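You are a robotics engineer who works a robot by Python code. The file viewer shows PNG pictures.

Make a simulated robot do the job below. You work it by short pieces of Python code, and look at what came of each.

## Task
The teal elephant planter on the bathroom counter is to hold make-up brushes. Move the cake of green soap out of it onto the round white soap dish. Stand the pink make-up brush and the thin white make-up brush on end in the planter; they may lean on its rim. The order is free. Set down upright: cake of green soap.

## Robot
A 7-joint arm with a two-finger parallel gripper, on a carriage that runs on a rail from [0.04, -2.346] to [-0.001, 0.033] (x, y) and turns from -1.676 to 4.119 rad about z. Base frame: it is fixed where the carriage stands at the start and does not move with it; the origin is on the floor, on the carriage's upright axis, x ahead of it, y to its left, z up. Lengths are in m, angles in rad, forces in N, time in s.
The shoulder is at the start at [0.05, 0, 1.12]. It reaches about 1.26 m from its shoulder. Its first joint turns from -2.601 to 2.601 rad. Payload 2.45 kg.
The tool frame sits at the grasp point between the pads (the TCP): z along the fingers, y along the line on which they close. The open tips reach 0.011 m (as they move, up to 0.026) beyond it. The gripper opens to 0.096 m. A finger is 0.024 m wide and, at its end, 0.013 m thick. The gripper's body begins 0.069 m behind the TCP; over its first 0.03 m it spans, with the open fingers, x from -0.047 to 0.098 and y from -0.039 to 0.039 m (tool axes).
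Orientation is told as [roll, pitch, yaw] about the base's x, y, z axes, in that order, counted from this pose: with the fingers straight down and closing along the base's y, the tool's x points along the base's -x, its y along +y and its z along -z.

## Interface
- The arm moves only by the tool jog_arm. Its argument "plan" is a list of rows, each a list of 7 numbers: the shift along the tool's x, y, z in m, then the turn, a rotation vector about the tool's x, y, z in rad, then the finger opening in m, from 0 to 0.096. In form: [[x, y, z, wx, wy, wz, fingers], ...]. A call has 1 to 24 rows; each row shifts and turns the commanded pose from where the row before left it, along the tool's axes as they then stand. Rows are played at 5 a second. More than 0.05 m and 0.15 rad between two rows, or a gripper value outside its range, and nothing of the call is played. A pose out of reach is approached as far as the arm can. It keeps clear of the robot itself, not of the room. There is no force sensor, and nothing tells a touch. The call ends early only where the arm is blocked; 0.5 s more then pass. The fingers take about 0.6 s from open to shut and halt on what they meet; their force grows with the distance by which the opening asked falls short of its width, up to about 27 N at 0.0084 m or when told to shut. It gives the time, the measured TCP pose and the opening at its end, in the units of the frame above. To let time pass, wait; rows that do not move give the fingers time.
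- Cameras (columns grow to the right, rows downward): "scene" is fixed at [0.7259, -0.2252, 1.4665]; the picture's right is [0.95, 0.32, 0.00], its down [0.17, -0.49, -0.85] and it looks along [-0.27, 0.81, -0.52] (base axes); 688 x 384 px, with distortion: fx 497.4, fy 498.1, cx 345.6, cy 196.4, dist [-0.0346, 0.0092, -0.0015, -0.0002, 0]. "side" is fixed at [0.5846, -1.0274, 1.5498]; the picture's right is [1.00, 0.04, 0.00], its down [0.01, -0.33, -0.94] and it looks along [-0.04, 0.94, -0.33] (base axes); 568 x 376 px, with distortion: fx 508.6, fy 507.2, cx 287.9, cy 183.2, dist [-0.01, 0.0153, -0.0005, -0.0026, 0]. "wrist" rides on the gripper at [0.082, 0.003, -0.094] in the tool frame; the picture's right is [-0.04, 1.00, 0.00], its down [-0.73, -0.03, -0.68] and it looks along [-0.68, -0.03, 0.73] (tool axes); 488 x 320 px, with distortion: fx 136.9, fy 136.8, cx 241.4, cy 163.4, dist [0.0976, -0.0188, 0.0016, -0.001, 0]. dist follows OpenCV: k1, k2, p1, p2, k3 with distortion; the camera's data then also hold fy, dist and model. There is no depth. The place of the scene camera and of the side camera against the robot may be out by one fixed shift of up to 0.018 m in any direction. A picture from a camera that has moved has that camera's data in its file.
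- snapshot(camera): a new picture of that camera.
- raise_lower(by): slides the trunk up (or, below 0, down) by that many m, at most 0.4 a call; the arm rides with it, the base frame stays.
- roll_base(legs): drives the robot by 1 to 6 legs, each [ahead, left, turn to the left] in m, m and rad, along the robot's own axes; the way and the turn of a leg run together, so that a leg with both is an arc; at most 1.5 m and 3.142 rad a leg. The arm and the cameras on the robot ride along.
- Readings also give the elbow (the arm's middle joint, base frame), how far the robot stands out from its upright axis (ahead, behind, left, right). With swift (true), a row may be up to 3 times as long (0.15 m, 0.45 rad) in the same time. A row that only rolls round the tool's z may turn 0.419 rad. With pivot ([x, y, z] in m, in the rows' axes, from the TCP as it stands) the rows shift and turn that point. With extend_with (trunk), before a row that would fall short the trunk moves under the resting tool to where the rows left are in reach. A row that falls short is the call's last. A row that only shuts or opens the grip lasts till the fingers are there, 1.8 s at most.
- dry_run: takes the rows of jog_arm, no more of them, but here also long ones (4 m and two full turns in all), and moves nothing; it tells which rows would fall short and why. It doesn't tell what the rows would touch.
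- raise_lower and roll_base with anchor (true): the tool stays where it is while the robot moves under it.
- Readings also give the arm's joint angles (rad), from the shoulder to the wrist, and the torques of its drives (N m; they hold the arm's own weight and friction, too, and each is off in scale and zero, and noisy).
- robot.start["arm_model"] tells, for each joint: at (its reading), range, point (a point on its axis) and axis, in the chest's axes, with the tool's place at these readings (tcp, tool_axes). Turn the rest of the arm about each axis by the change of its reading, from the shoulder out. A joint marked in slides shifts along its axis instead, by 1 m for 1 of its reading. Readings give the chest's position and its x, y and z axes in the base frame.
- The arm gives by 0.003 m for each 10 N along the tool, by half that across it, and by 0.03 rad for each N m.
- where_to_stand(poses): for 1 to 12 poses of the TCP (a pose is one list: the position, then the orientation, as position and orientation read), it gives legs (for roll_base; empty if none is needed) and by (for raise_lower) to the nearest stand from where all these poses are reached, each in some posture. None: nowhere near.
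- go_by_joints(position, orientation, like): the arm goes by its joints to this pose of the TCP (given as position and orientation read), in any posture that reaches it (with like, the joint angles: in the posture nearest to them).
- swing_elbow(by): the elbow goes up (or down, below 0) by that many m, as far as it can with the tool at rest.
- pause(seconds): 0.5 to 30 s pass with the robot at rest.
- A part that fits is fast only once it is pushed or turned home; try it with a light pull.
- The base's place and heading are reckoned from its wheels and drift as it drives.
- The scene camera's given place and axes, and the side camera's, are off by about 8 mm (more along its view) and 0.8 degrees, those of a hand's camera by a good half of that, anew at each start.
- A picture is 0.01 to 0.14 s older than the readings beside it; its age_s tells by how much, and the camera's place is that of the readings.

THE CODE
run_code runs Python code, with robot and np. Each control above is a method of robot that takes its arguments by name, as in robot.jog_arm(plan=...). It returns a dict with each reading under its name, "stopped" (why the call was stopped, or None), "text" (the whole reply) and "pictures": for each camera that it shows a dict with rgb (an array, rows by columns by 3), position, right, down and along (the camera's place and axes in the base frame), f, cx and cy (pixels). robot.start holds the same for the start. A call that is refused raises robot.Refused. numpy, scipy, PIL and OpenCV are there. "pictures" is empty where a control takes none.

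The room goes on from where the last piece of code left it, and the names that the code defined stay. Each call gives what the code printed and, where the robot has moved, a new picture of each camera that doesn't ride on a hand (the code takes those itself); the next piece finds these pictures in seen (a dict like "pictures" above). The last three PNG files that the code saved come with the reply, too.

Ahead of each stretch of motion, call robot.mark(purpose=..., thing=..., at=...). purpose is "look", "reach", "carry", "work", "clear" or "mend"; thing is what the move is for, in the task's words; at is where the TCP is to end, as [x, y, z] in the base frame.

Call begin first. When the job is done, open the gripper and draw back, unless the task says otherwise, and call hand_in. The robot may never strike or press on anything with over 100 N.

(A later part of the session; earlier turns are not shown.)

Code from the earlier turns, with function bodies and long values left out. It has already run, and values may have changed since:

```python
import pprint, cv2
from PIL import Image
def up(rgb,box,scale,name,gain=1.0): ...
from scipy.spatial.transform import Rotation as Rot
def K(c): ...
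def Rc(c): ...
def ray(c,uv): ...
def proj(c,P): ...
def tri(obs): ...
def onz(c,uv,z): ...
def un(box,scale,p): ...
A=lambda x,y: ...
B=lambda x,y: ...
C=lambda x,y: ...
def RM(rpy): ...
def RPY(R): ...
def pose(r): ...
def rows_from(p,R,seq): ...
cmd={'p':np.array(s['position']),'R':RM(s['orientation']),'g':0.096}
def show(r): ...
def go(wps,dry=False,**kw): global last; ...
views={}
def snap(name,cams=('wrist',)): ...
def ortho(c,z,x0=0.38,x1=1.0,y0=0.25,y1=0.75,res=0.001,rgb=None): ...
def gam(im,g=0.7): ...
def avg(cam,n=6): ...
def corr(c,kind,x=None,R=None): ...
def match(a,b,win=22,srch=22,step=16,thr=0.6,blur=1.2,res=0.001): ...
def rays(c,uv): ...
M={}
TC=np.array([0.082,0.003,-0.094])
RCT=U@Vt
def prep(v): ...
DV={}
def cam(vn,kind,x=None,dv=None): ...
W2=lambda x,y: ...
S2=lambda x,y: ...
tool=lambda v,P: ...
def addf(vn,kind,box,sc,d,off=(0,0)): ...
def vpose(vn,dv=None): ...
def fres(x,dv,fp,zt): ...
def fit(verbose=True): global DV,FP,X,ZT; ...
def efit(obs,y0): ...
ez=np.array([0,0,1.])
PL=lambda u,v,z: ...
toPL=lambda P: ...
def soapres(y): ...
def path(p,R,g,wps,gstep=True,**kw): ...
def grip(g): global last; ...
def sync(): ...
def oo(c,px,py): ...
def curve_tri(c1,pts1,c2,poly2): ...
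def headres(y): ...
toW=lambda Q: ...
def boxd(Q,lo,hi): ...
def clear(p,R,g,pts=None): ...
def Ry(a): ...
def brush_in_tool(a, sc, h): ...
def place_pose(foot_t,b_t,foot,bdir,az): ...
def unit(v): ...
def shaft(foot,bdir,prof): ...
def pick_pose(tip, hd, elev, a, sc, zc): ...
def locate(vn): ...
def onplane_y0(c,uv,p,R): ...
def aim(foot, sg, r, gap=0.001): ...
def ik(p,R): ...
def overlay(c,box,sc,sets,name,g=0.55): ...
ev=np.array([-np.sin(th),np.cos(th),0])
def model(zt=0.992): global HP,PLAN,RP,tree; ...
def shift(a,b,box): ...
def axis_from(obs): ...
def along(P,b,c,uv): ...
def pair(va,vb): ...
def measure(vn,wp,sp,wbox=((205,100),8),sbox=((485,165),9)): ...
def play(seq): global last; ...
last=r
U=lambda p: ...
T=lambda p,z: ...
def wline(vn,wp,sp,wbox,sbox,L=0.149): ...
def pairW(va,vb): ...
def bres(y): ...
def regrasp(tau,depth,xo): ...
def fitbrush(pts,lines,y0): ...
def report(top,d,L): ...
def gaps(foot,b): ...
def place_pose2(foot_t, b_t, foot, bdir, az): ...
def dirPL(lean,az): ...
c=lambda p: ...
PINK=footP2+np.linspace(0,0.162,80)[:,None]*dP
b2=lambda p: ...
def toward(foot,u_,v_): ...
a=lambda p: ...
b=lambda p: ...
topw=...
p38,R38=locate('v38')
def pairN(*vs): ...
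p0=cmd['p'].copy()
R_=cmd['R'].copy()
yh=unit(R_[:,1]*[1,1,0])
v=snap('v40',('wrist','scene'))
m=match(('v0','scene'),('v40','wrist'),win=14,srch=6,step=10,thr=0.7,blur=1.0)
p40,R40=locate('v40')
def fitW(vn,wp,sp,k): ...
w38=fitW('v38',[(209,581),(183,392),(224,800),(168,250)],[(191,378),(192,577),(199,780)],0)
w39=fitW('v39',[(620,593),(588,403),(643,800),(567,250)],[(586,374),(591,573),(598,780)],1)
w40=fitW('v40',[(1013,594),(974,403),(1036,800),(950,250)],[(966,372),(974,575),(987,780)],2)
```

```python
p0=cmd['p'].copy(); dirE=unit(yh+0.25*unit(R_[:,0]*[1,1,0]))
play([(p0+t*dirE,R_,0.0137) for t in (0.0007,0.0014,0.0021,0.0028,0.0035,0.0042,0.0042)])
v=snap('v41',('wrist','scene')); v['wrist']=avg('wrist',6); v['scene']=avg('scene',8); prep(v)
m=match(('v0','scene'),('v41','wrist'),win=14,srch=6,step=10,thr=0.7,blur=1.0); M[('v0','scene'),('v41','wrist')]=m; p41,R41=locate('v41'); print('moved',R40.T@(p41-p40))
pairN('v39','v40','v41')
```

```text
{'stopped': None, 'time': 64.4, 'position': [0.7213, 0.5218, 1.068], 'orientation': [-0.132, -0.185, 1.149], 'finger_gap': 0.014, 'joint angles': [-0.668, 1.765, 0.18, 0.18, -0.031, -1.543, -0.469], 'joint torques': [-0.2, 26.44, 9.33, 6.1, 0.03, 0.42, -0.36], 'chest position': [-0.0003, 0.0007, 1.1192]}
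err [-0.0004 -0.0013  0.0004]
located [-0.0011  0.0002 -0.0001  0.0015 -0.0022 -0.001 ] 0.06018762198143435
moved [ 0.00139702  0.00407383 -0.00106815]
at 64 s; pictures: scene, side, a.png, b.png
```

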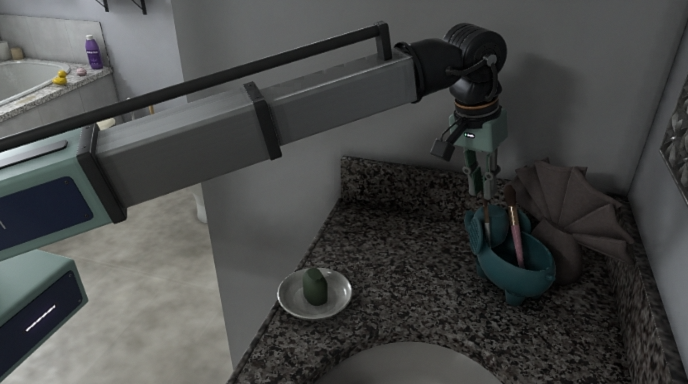

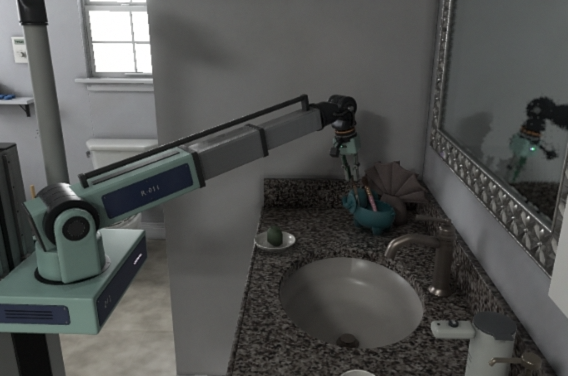

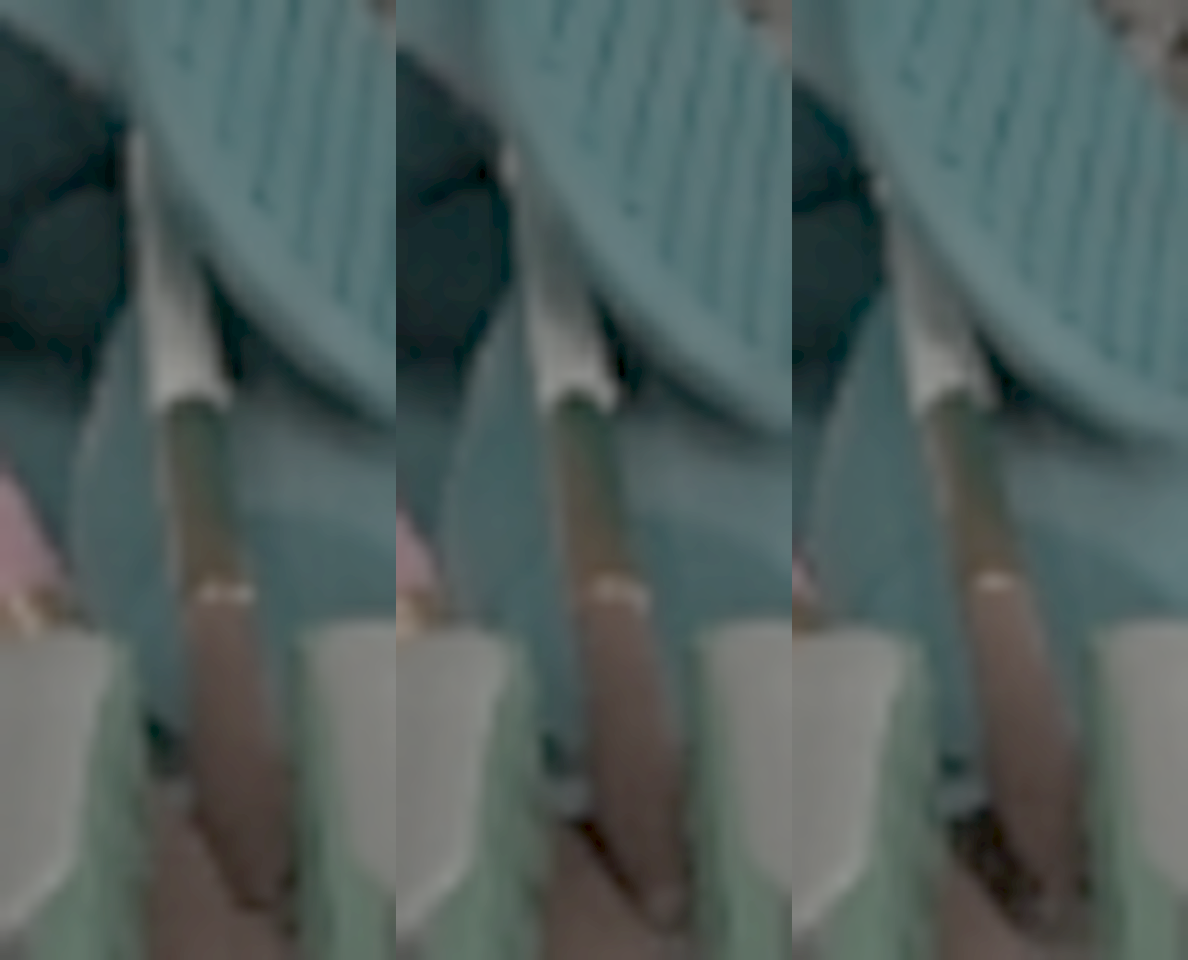

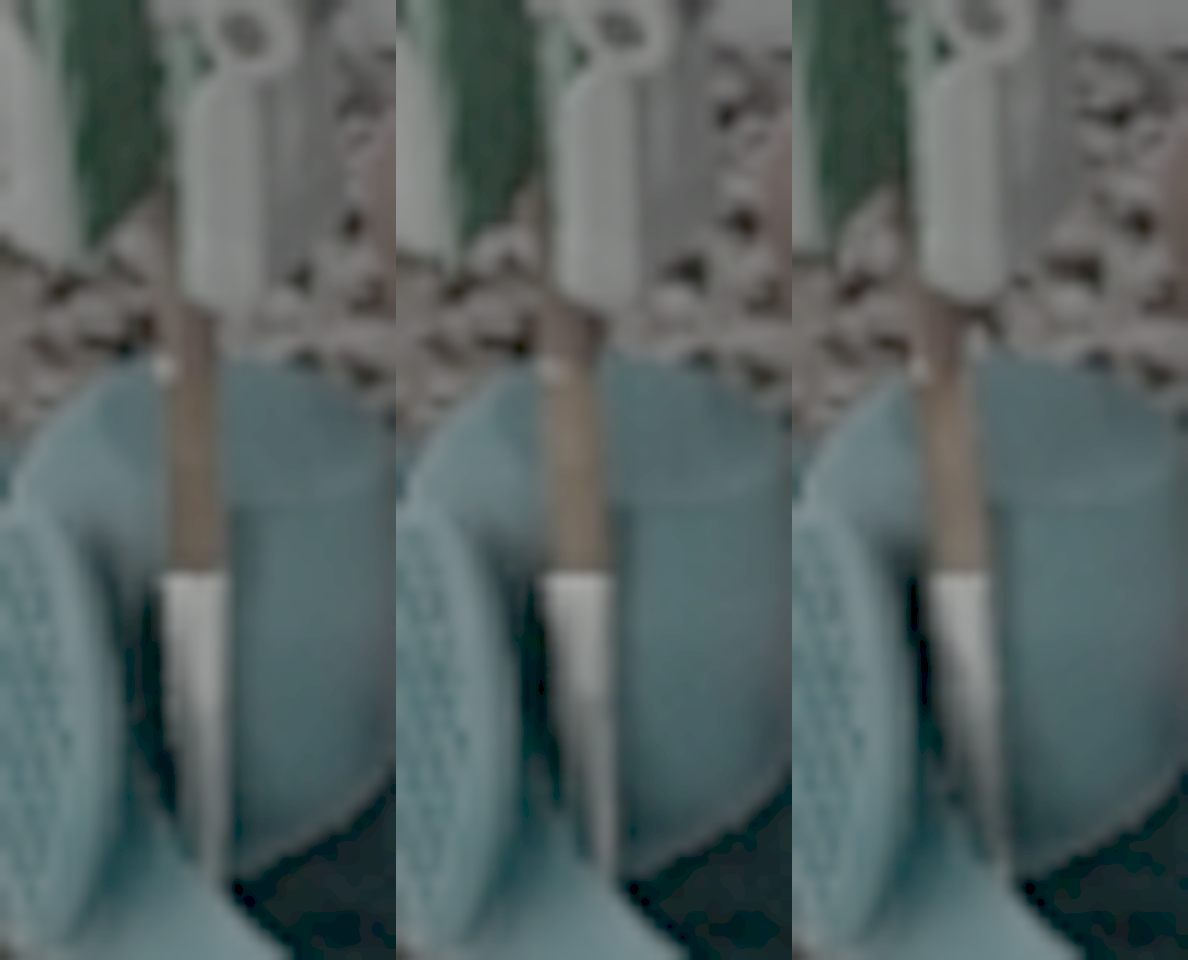

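```python
w41=fitW('v41',[(1000,582),(954,400),(1034,800),(924,250)],[(946,372),(959,575),(976,780)],2)
for nm,(f,d) in (('38',w38),('39',w39),('40',w40),('41',w41)):
    wv=lambda P:round(float(toPL(P)[:2]@[0.87,0.49]),4)
    print(nm,'foot',wv(f),'rim',wv(f+0.056*d),'top',wv(f+0.14*d))
```

```text
[-0.7  0.6 -0.9  0.4 -0.3  0.5  0.1  0.3  0.  -0.   0. ]
top [-0.0667 -0.0352  1.0506] foot [-0.0319 -0.0181  0.9067] lean 15.1 dir -154.0
   head 0.0016 at s 0.061
   rim 0.0036 at s 0.058
   ear 0.01 at s 0.092
   at rim [-0.0453 -0.0247  0.962 ]
38 foot -0.0374 rim -0.0486 top -0.0652
39 foot -0.0366 rim -0.0487 top -0.0667
40 foot -0.0371 rim -0.05 top -0.0693
41 foot -0.0366 rim -0.0512 top -0.073
at 64 s; pictures: none, as the robot has not moved
```

```python
p0=cmd['p'].copy()
play([(p0+t*yh-0.0004*ez,R_,0.0137) for t in (0.0006,0.0012,0.0018,0.0024,0.0024)])
v=snap('v42',('wrist','scene')); v['wrist']=avg('wrist',6); v['scene']=avg('scene',8); prep(v)
m=match(('v0','scene'),('v42','wrist'),win=14,srch=6,step=10,thr=0.7,blur=1.0); M[('v0','scene'),('v42','wrist')]=m; p42,R42=locate('v42'); print('moved',R41.T@(p42-p41))
pairN('v40','v41','v42')
```

```text
{'stopped': None, 'time': 65.7, 'position': [0.7184, 0.5233, 1.0654], 'orientation': [-0.132, -0.185, 1.149], 'finger_gap': 0.014, 'joint angles': [-0.672, 1.765, 0.178, 0.178, -0.033, -1.541, -0.468], 'joint torques': [-1.52, 27.05, 9.58, 5.89, -0.02, 0.37, -0.28], 'chest position': [-0.0003, 0.0007, 1.1192]}
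err [-0.0011 -0.0009 -0.0018]
located [-0.0004 -0.0006  0.0003  0.0014 -0.0018 -0.0001] 0.05723926909513466
moved [-0.00021334  0.00251012  0.0008814 ]
at 66 s; pictures: scene, side, a.png, b.png
```

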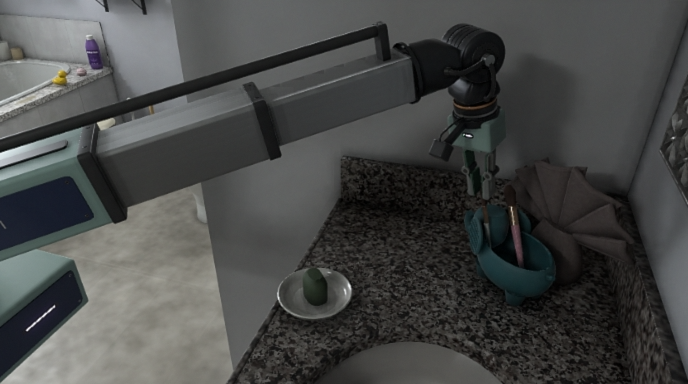

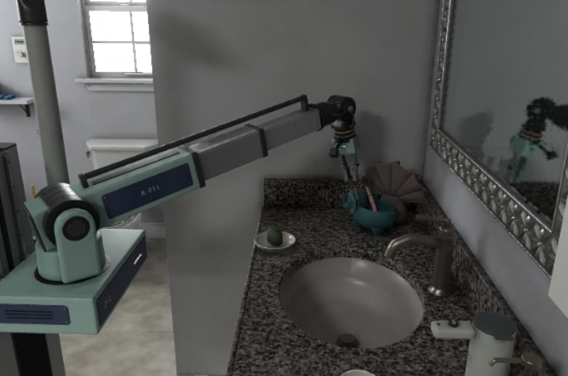

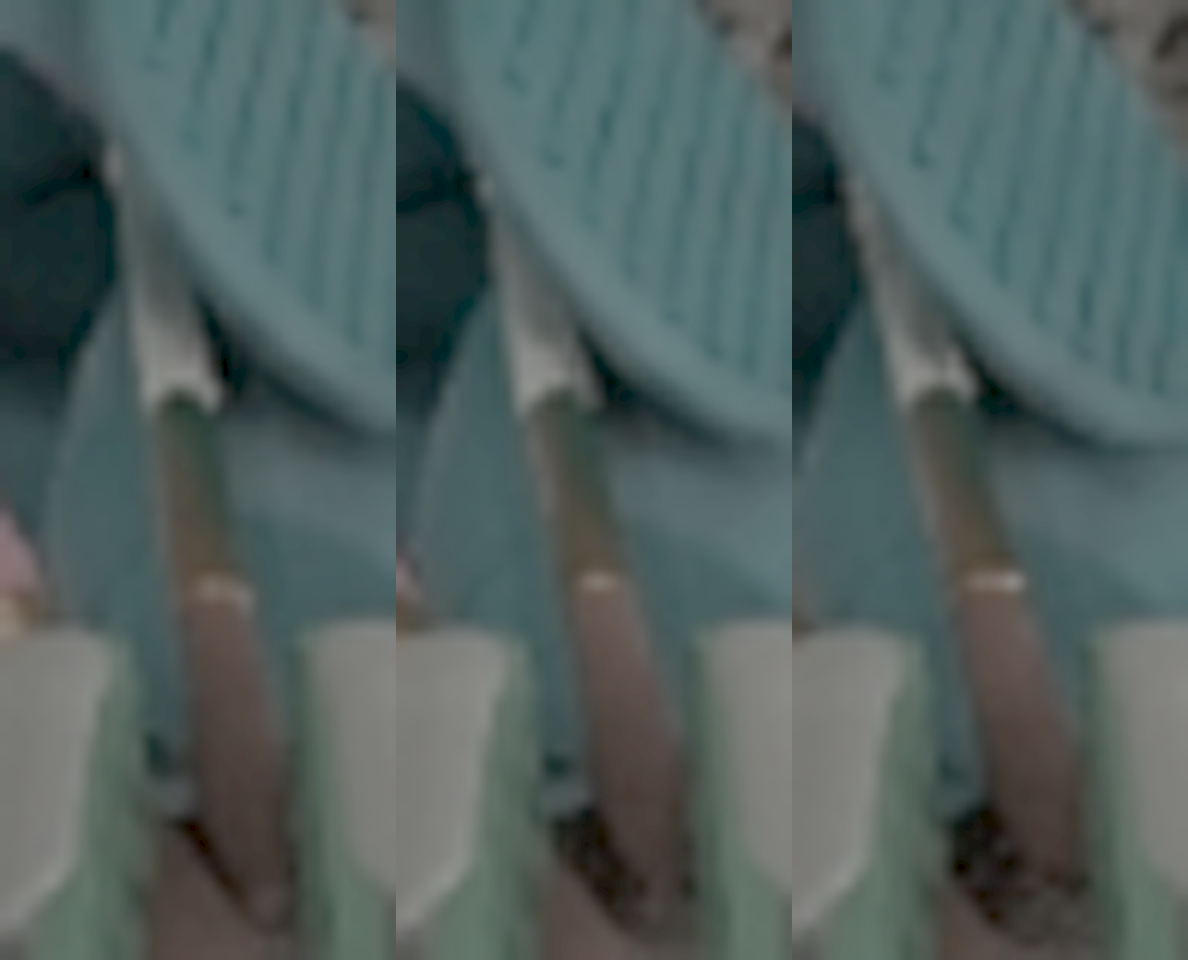

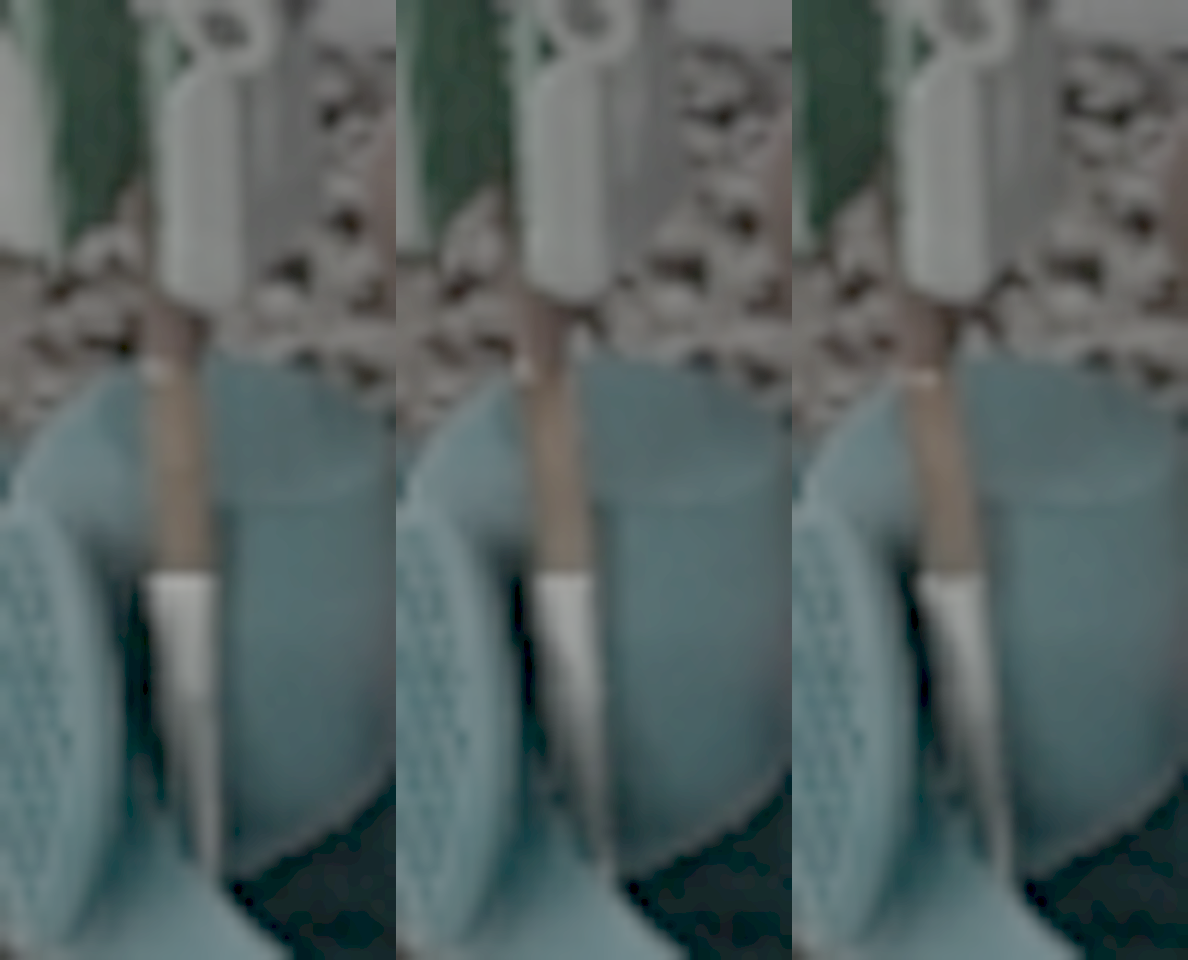

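```python
w42=fitW('v42',[(995,581),(938,395),(1034,800),(905,250)],[(930,378),(950,577),(974,780)],2)
print('top in tool',R42.T@(w42[0]+0.149*w42[1]-p42))
p0=cmd['p'].copy()
robot.mark(purpose='mend',thing='thin white make-up brush',at=(p0-0.011*yh-0.002*ez).round(4).tolist())
play([(p0-t*0.011*yh-t*0.002*ez,R_,0.0137) for t in (0.2,0.5,0.8,1.0)]+[(p0-0.011*yh-0.002*ez,R_,0.0137),(p0-0.011*yh-0.002*ez,R_,0.0)])
v=snap('v43',('wrist','scene','side')); v['wrist']=avg('wrist',6); v['scene']=avg('scene',8); prep(v)
m=match(('v0','scene'),('v43','wrist'),win=14,srch=6,step=10,thr=0.7,blur=1.0); M[('v0','scene'),('v43','wrist')]=m; p43,R43=locate('v43')
pairN('v38','v42','v43')
```

```text
[-0.9  0.4 -0.6  0.1 -0.1  0.6  0.2  0.5  0.2 -0.1  0.1]
top [-0.0689 -0.0365  1.0494] foot [-0.0307 -0.018   0.9065] lean 16.6 dir -154.0
   head 0.0016 at s 0.061
   rim 0.0031 at s 0.059
   ear 0.0089 at s 0.093
   at rim [-0.0455 -0.0252  0.962 ]
top in tool [-0.00515318  0.00288018  0.0177642 ]
{'stopped': None, 'time': 67.4, 'position': [0.7297, 0.518, 1.0641], 'orientation': [-0.132, -0.185, 1.149], 'finger_gap': 0.0101, 'joint angles': [-0.66, 1.761, 0.18, 0.18, -0.03, -1.538, -0.478], 'joint torques': [-0.5, 26.93, 9.34, 5.52, -0.02, 0.34, -0.37], 'chest position': [-0.0003, 0.0007, 1.1192]}
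err [ 0.0003 -0.0014 -0.0011]
located [-0.0013 -0.0004 -0.0001  0.0017 -0.0014 -0.0007] 0.05207532361136202
at 67 s; pictures: scene, side, a.png, b.png
```

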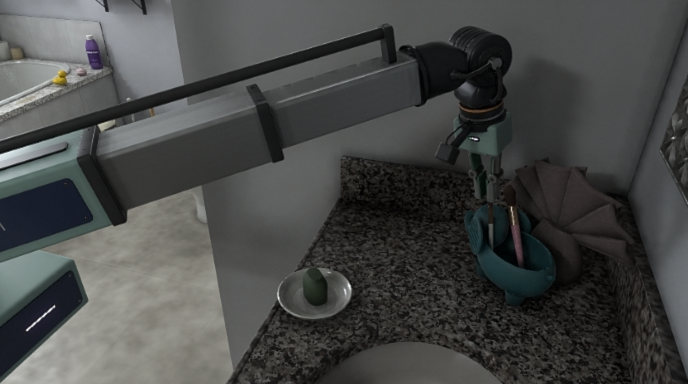

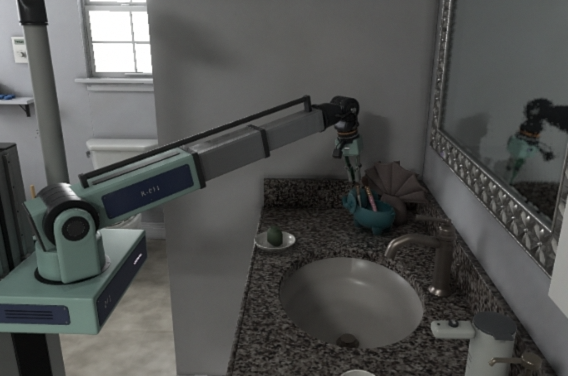

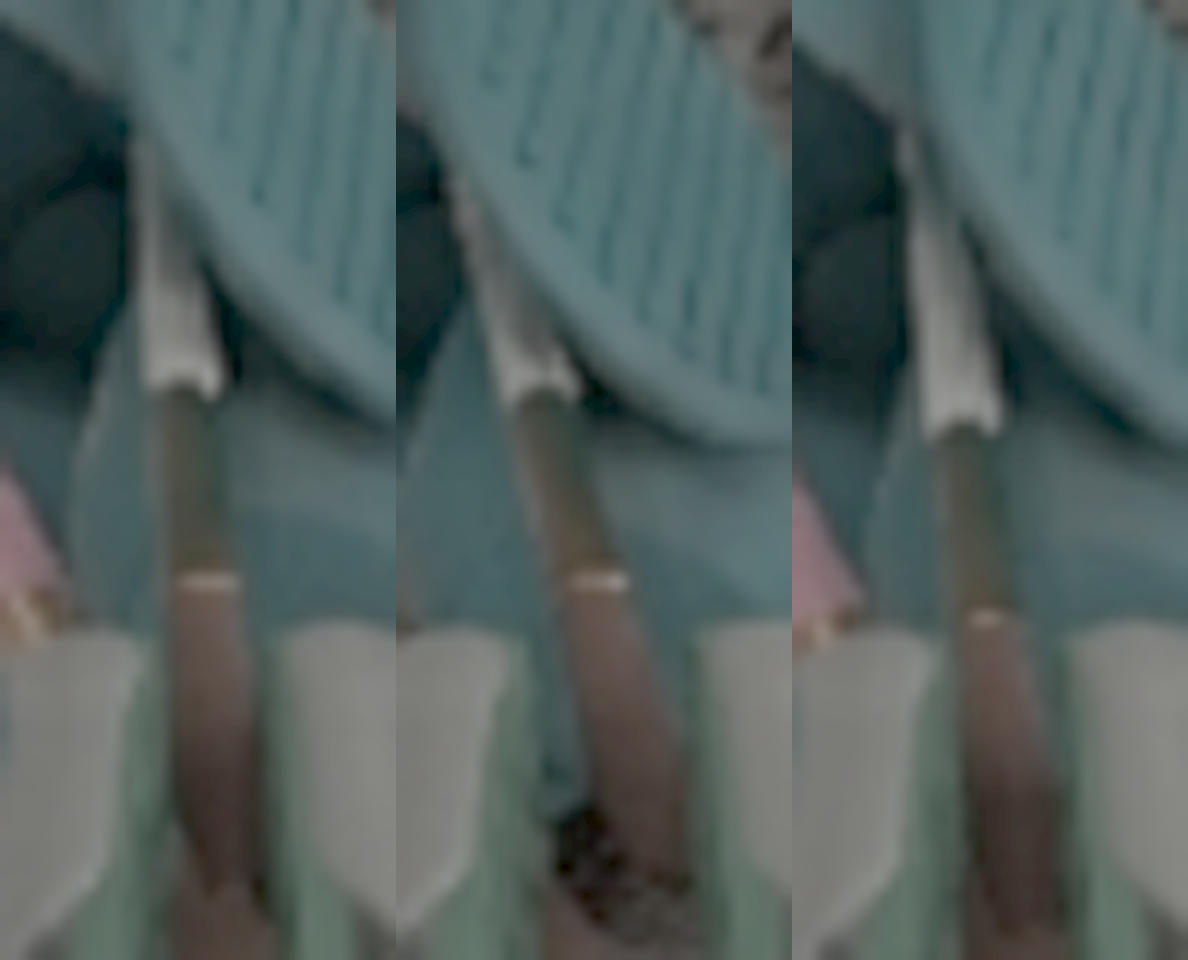

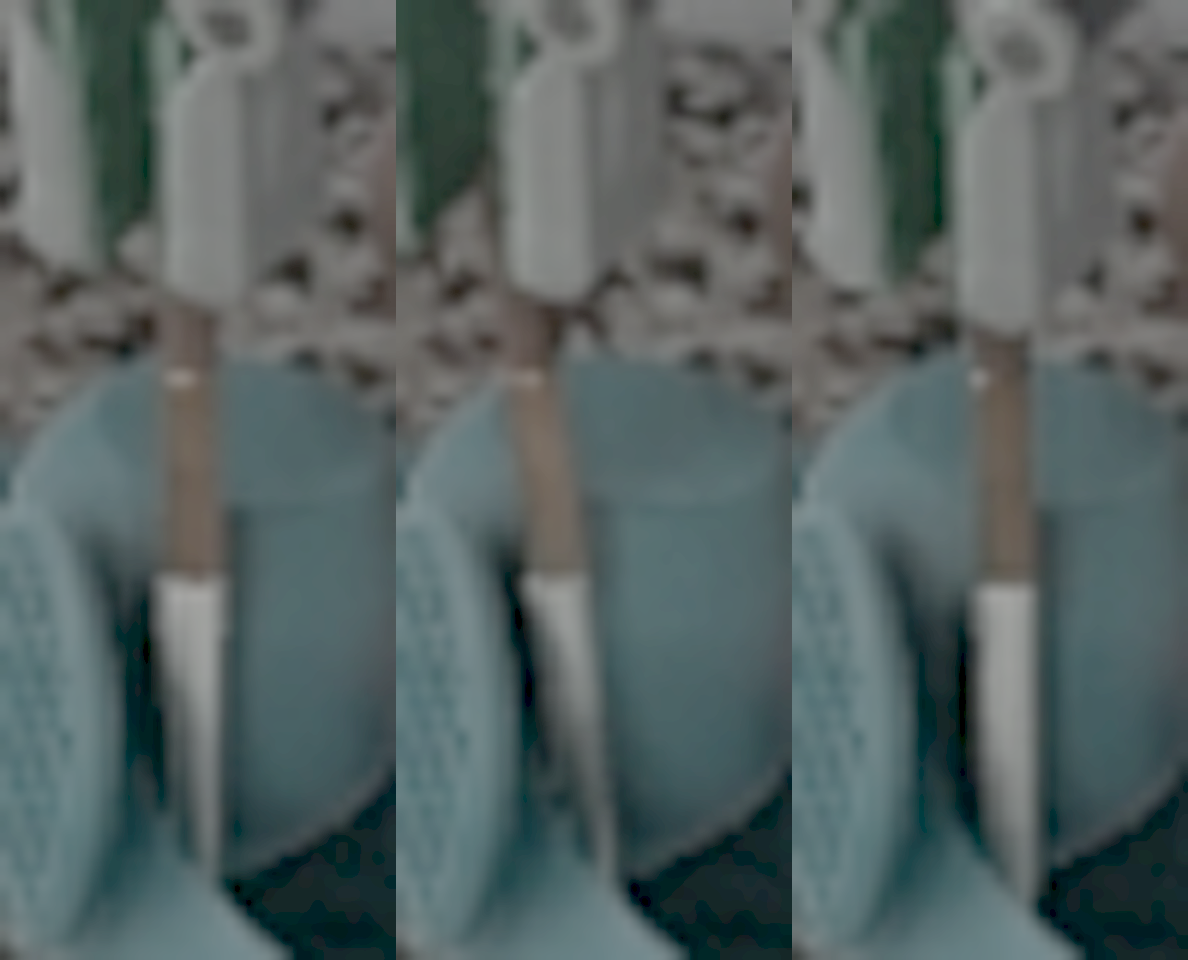

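```python
print(cmd)
wp=[(988,617),(962,428),(1008,800),(938,250)]; sp=[(1003,380),(1005,582),(1011,780)]
print(fitW('v43',wp,sp,2))
```

```text
{'p': array([0.72943206, 0.51939793, 1.06521256]), 'R': array([[-0.40504345, -0.89397122,  0.19171659],
       [-0.89603666,  0.42982767,  0.11120468],
       [-0.18181888, -0.12674237, -0.97512987]]), 'g': 0.0}
[-0.2  0.6 -0.9  0.3 -0.2  0.5 -0.1  0.1 -0.1  0.  -0.1]
top [-0.0575 -0.0312  1.0535] foot [-0.0285 -0.0173  0.9081] lean 12.5 dir -154.0
   head 0.0044 at s 0.061
   rim 0.0091 at s 0.057
   ear 0.0152 at s 0.09
   at rim [-0.0392 -0.0224  0.962 ]
(array([0.76298358, 0.51446596, 0.90805656]), array([-0.20080461,  0.08034799,  0.97633074]))
at 67 s; pictures: none, as the robot has not moved
```

```python
ks=list(views.keys()); print(ks[-6:])
pairN(*ks[-3:])
Image.fromarray(cv2.resize(views['v43']['scene']['rgb'],None,fx=2,fy=2,interpolation=cv2.INTER_CUBIC)).save('c.png')
print(p43,R43,cmd['p'])
```

```text
['v38', 'v39', 'v40', 'v41', 'v42', 'v43']
[0.72836157 0.51872291 1.06433145] [[-0.4028698  -0.89398956  0.1961596 ]
 [-0.89614889  0.4288584   0.11400721]
 [-0.18604595 -0.12985814 -0.97392185]] [0.72943206 0.51939793 1.06521256]
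at 67 s; pictures: a.png, b.png, c.png
```

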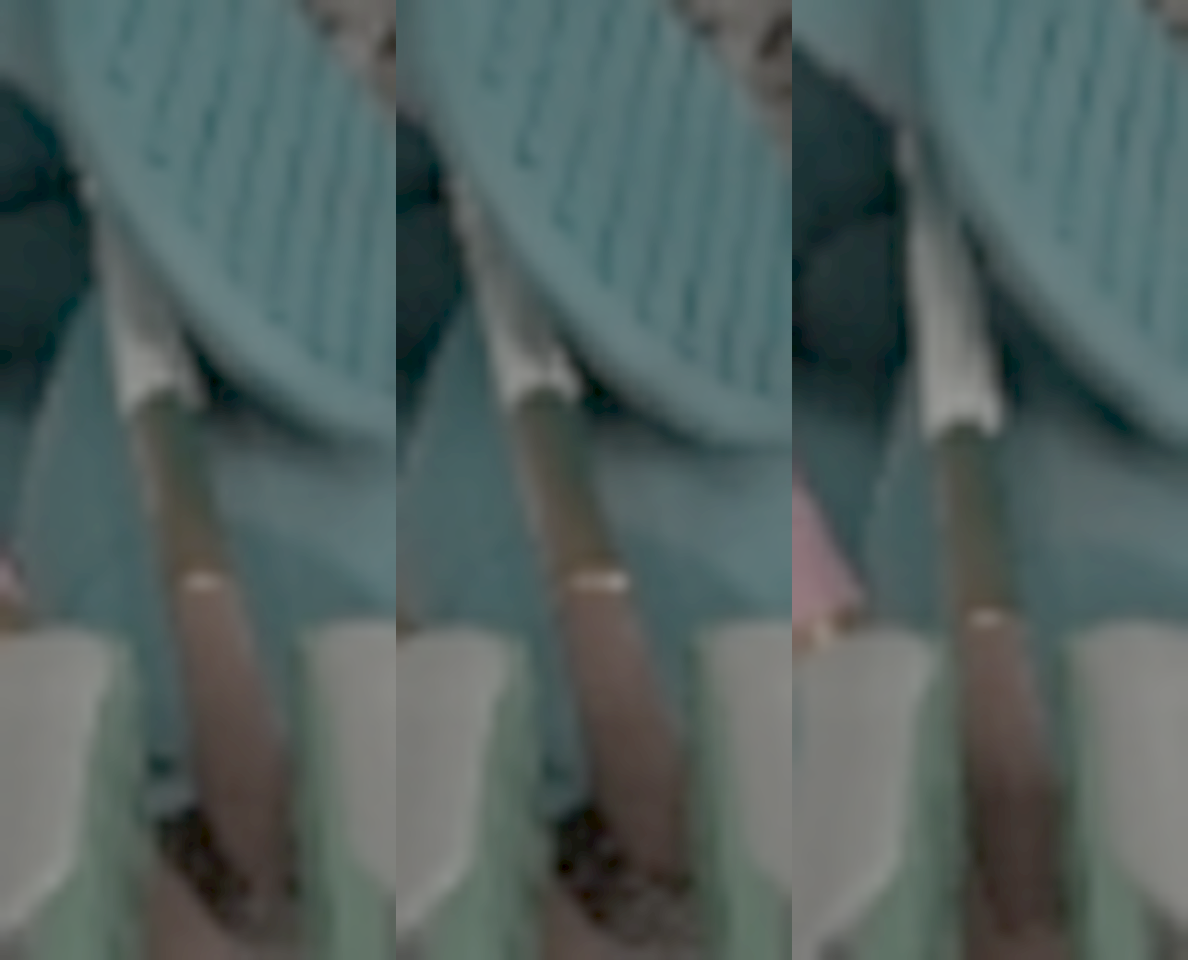

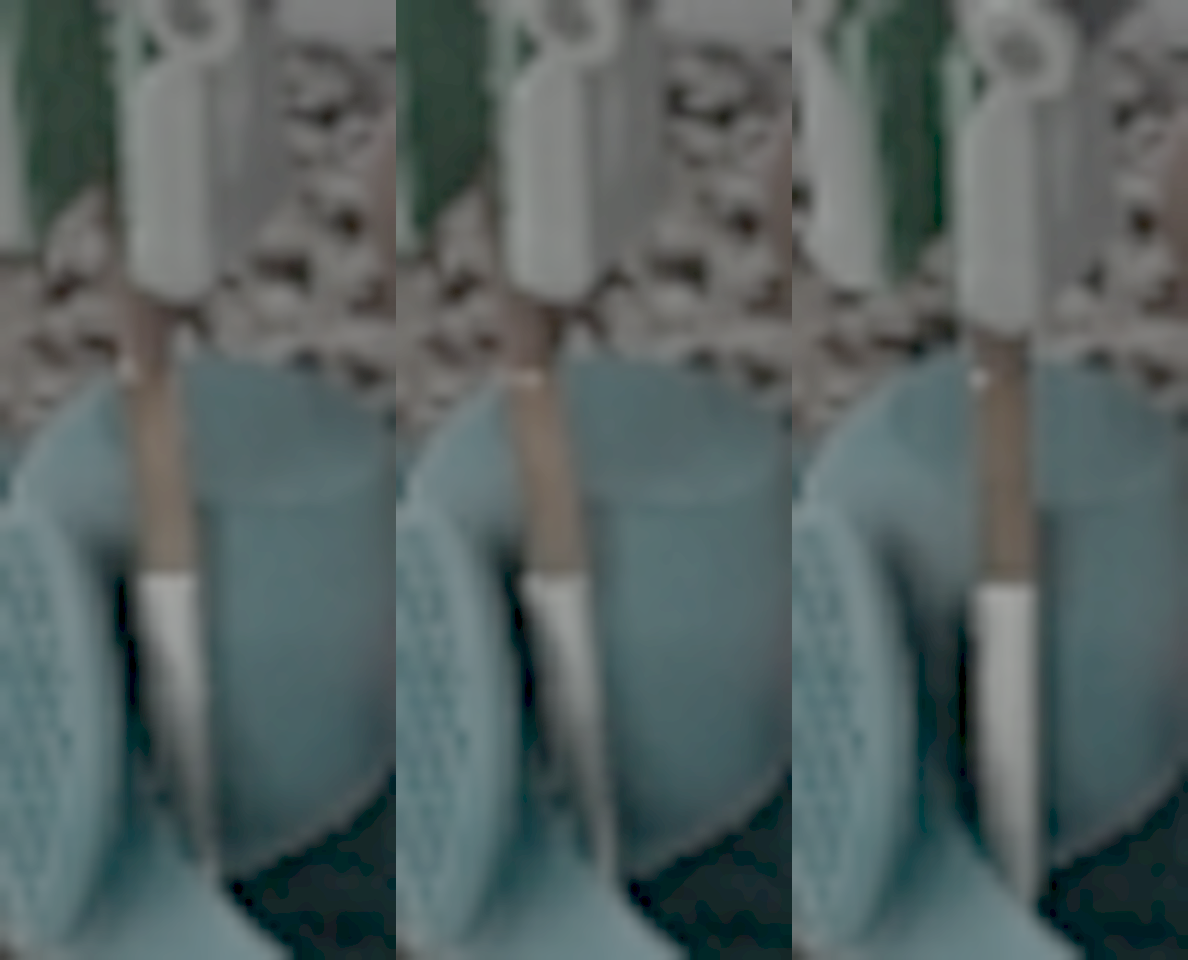

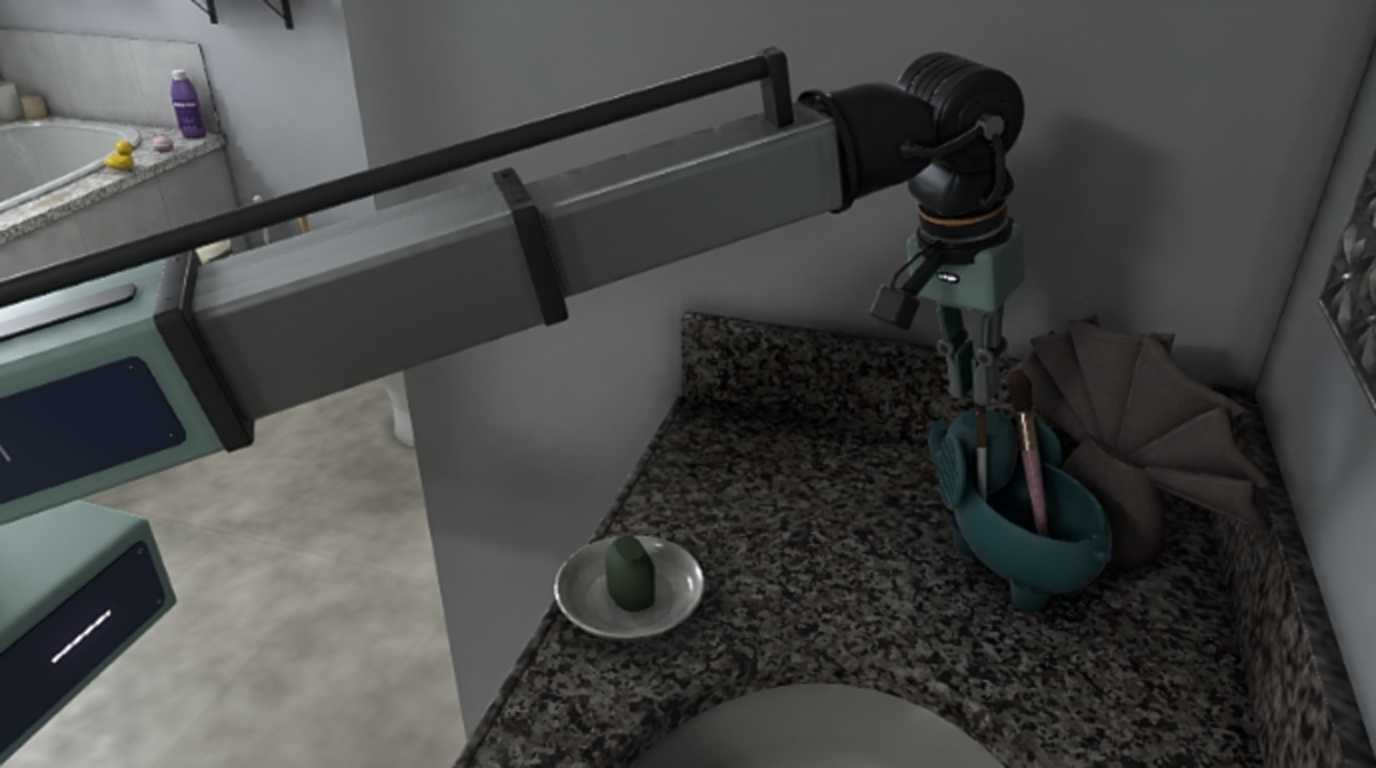

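```python
f43,d43=fitW('v43',wp,sp,2)
ft=PL(-0.0360,-0.0212,f43[2]+0.002); bt=unit(PL(-0.0408,-0.0238,0.962)-ft)
print('gaps',gaps(ft,bt),np.degrees(np.arccos(bt[2])))
rv=np.cross(d43,bt); rv=rv/np.linalg.norm(rv)*np.arcsin(np.linalg.norm(rv))
seq=[]; p0,R0=cmd['p'].copy(),cmd['R'].copy()
N=12
for i in range(1,N+1):
    s=max(0,(i-1)/(N-1)); s=s*s*(3-2*s)
    Q=Rot.from_rotvec(rv*s).as_matrix(); f=f43+(ft-f43)*s; f[2]=f43[2]+0.002*min(1,i/2)
    seq.append((f+Q@(p0-f43),Q@R0,0.0))
print(seq[-1][0]-p0,np.degrees(np.linalg.norm(rv)))
print('clear',clear(seq[-1][0],seq[-1][1],0.014),clear(seq[-1][0],seq[-1][1],0.014,PINK),clear(seq[-1][0],seq[-1][1],0.03,PINK))
print(robot.dry_run(plan=rows_from(p0,R0,seq))['text'])
```

```text
[-0.2  0.6 -0.9  0.3 -0.2  0.5 -0.1  0.1 -0.1  0.  -0.1]
top [-0.0575 -0.0312  1.0535] foot [-0.0285 -0.0173  0.9081] lean 12.5 dir -154.0
   head 0.0044 at s 0.061
   rim 0.0091 at s 0.057
   ear 0.0152 at s 0.09
   at rim [-0.0392 -0.0224  0.962 ]
gaps [0.00048087 0.00346528 0.0119948 ] 5.999413071440218
[ 0.00841364 -0.00455946  0.00468065] 6.505460461153555
clear (np.float64(0.0475), np.float64(0.1422)) (np.float64(0.065), np.float64(0.1251)) (np.float64(0.066), np.float64(0.1251))
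every row is in reach
at 67 s; pictures: scene, side
```

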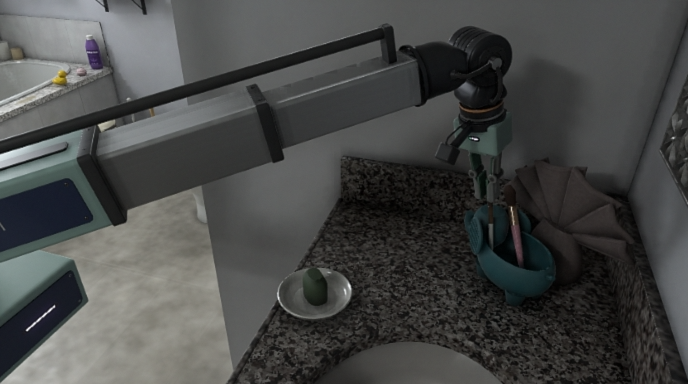

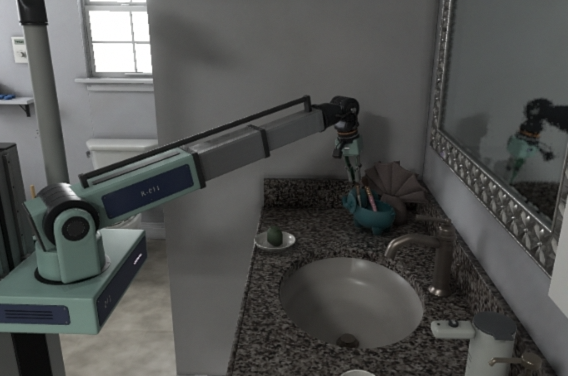

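```python
ft=PL(-0.0360,-0.0210,f43[2]+0.002); bt=unit(PL(-0.0398,-0.0243,0.962)-ft)
print('gaps',gaps(ft,bt),np.degrees(np.arccos(bt[2])))
rv=np.cross(d43,bt); rv=rv/np.linalg.norm(rv)*np.arcsin(np.linalg.norm(rv))
seq=[]; p0,R0=cmd['p'].copy(),cmd['R'].copy()
N=12
for i in range(1,N+1):
    s=max(0,(i-1)/(N-1)); s=0.5*s+0.5*s*s*(3-2*s)
    Q=Rot.from_rotvec(rv*s).as_matrix(); f=f43+(ft-f43)*s; f[2]=f43[2]+0.002*min(1,i/2)
    seq.append((f+Q@(p0-f43),Q@R0,0.0))
robot.mark(purpose='carry',thing='thin white make-up brush',at=[float(x) for x in seq[-1][0]])
r=play(seq)
def look(vn):
    v=snap(vn,('wrist','scene')); 
    v['wrist']=avg('wrist',5); v['scene']=avg('scene',5); prep(v)
    return v
v=look('v44')
pairN('v42','v43','v44')
```

```text
gaps [0.00153309 0.00366051 0.01171049] 5.534214109352949
{'stopped': None, 'time': 70.2, 'position': [0.7388, 0.5117, 1.0698], 'orientation': [-0.004, -0.203, 1.131], 'finger_gap': 0.0101, 'joint angles': [-0.614, 1.766, 0.188, 0.188, 0.096, -1.587, -0.504], 'joint torques': [-0.14, 27.98, 9.78, 6.92, 0.31, 0.3, -0.29], 'chest position': [-0.0002, 0.0007, 1.1192]}
err [ 0.0003  0.0004 -0.    ]
at 70 s; pictures: scene, side, a.png, b.png
```

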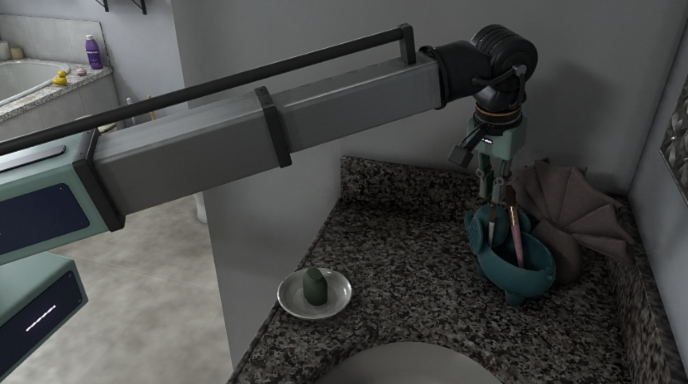

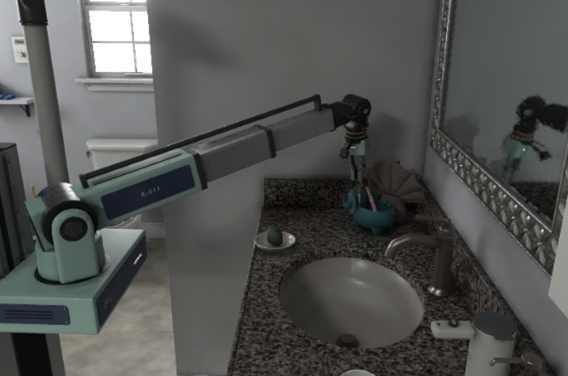

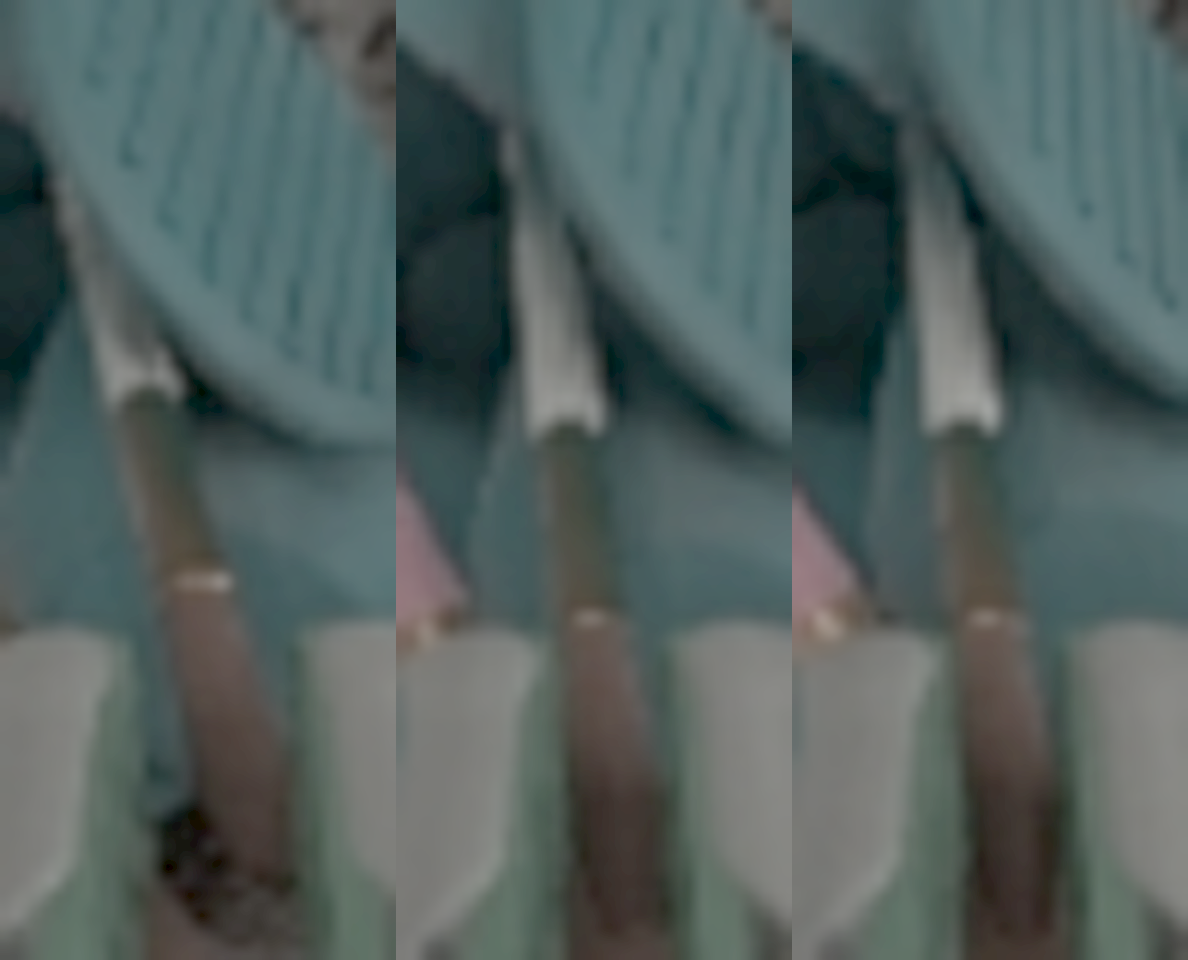

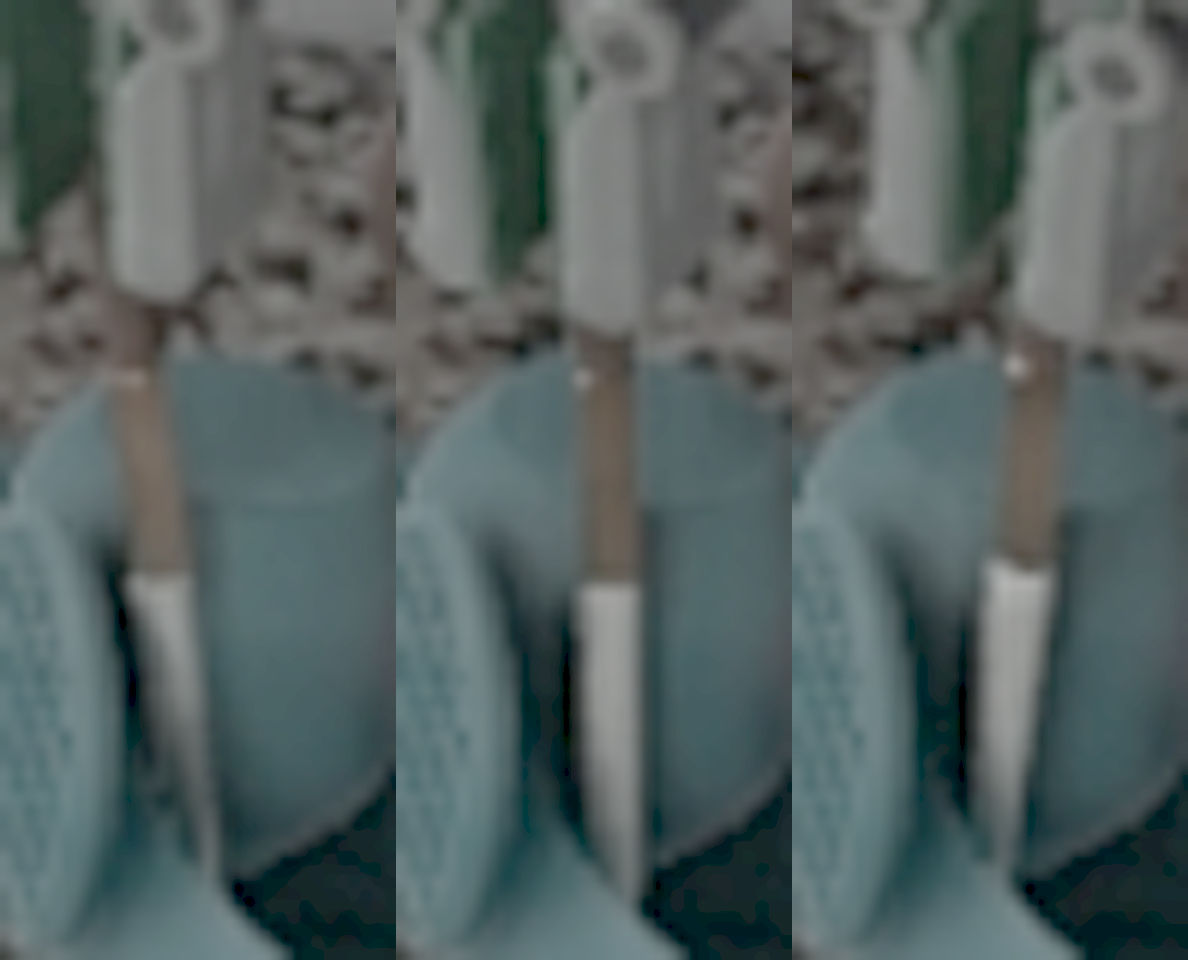

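```python
def loc(vn):
    M[('v0','scene'),(vn,'wrist')]=match(('v0','scene'),(vn,'wrist')); print(len(M[('v0','scene'),(vn,'wrist')]),'matches'); return locate(vn)
p44,R44=loc('v44')
ftl=R43.T@(f43-p43); btl=R43.T@d43
f=p44+R44@ftl; b=R44@btl; print('rigid',toPL(f),np.degrees(np.arccos(b[2])),toPL(f+b*(0.962-f[2])/b[2]))
f44,d44=fitW('v44',[(987,617),(962,427),(1008,800),(938,250)],[(1034,368),(1019,566),(1004,780)],2)
print(R44.T@(f44-p44),ftl)
```

```text
6 matches
located [-0.0092  0.0048 -0.002  -0.0001  0.0015  0.0007] 1.6768209182702662
rigid [-0.0524  0.0029  0.9138] 14.661751909516573 [-0.055  -0.0095  0.962 ]
[-0.4  0.2 -4.2  0.6 -1.7 -0.1  0.1 -0.1 -1.4  0.9 -1.7]
top [-0.0824 -0.0102  1.0339] foot [-0.0573  0.011   0.8886] lean 12.7 dir -140.0
   head 0.0007 at s 0.106
   rim 0.0038 at s 0.075
   ear 0.0291 at s 0.104
   at rim [-6.99e-02  3.00e-04  9.62e-01]
[ 0.01760358 -0.01247976  0.18543201] [ 0.01894101 -0.01248377  0.15850564]
at 70 s; pictures: none, as the robot has not moved
```

```python
c=avg('wrist',5)
print(c['position'],c['right'],c['down'],c['along']); print(RCT,TC); print(Rc(c).T@RCT); print(RM(last['orientation']),last['orientation'])
print(views['v43']['R'])
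```

```text
[0.6932 0.4231 1.1456] [-0.8867  0.4624  0.0055] [0.2739 0.5154 0.812 ] [ 0.3726  0.7215 -0.5835]
[[-4.05295247e-02  9.99178293e-01 -3.09490123e-04]
 [-7.33691404e-01 -2.99708797e-02 -6.78821530e-01]
 [-6.78273014e-01 -2.72852437e-02  7.34303230e-01]] [ 0.082  0.003 -0.094]
[[-0.41771965 -0.90430418  0.08800141]
 [-0.88625059  0.42687898  0.1798172 ]
 [-0.2001754  -0.00287813 -0.97975585]]
[[ 0.65781047 -0.75023364  0.06659482]
 [-0.70825819 -0.58607142  0.39356147]
 [-0.25623373 -0.30605518 -0.91688304]] [-0.004, -0.203, 1.131]
[[-0.40253241 -0.89446133  0.19469613]
 [-0.89672673  0.42804332  0.11251703]
 [-0.18398051 -0.12929747 -0.9743887 ]]
at 70 s; pictures: none, as the robot has not moved
```

```python
R0=np.diag([-1.,1,-1]); DV.pop('v44',None)
print(Rot.from_matrix(RM(last['orientation'])@cmd['R'].T).as_rotvec())
v=look('v44'); p44,R44=loc('v44')
f=p44+R44@ftl; b=R44@btl; print('rigid',toPL(f),np.degrees(np.arccos(b[2])),toPL(f+b*(0.962-f[2])/b[2]))
f44,d44=fitW('v44',[(987,617),(962,427),(1008,800),(938,250)],[(1034,368),(1019,566),(1004,780)],2)
print(R44.T@(f44-p44),ftl)
```

```text
[ 0.00034585 -0.00351211  0.00310559]
190 matches
located [-0.0004  0.0001  0.0002  0.0023 -0.0026 -0.0013] 0.05086342891396356
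rigid [-0.036  -0.0196  0.9111] 5.567798650866443 [-0.0398 -0.0229  0.962 ]
[-0.2  0.3 -0.4  0.3 -0.2  0.1 -0.1  0.2  0.  -0.   0.1]
top [-0.0463 -0.0309  1.06  ] foot [-0.0364 -0.0187  0.9119] lean 6.1 dir -129.0
   head 0.0044 at s 0.047
   rim 0.0086 at s 0.051
   ear 0.0167 at s 0.083
   at rim [-0.0397 -0.0228  0.962 ]
[ 0.01779856 -0.01252404  0.15789493] [ 0.01894101 -0.01248377  0.15850564]
at 70 s; pictures: none, as the robot has not moved
```

```python
pa,Ra=cmd['p'].copy(),cmd['R'].copy()
dl=-0.0013*ev+np.array([0,0,-0.0038])
seq=[(pa+dl*s,Ra,0.0) for s in (0.3,0.6,0.8,0.93,1.0)]
robot.mark(purpose='carry',thing='thin white make-up brush',at=[float(x) for x in seq[-1][0]])
r=play(seq)
v=look('v45'); p45,R45=loc('v45'); print(p45-p44)
f=p45+R45@ftl; b=R45@btl; print('rigid',toPL(f),np.degrees(np.arccos(b[2])),toPL(f+b*(0.962-f[2])/b[2]))
pairN('v43','v44','v45')
```

```text
{'stopped': None, 'time': 71.3, 'position': [0.7382, 0.5094, 1.0662], 'orientation': [-0.002, -0.204, 1.129], 'finger_gap': 0.0101, 'joint angles': [-0.613, 1.763, 0.187, 0.187, 0.099, -1.581, -0.506], 'joint torques': [-0.22, 24.68, 8.87, 4.7, -0.01, 0.31, -0.31], 'chest position': [-0.0005, 0.0006, 1.1192]}
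err [ 0.0007 -0.001   0.0002]
190 matches
located [-0.0018 -0.0002  0.0001  0.0018 -0.0018 -0.0003] 0.059915056146500945
[-0.00182018 -0.00197459 -0.00329021]
rigid [-0.0362 -0.022   0.9078] 5.541785214705918 [-0.0401 -0.0256  0.962 ]
at 71 s; pictures: scene, side, a.png, b.png
```

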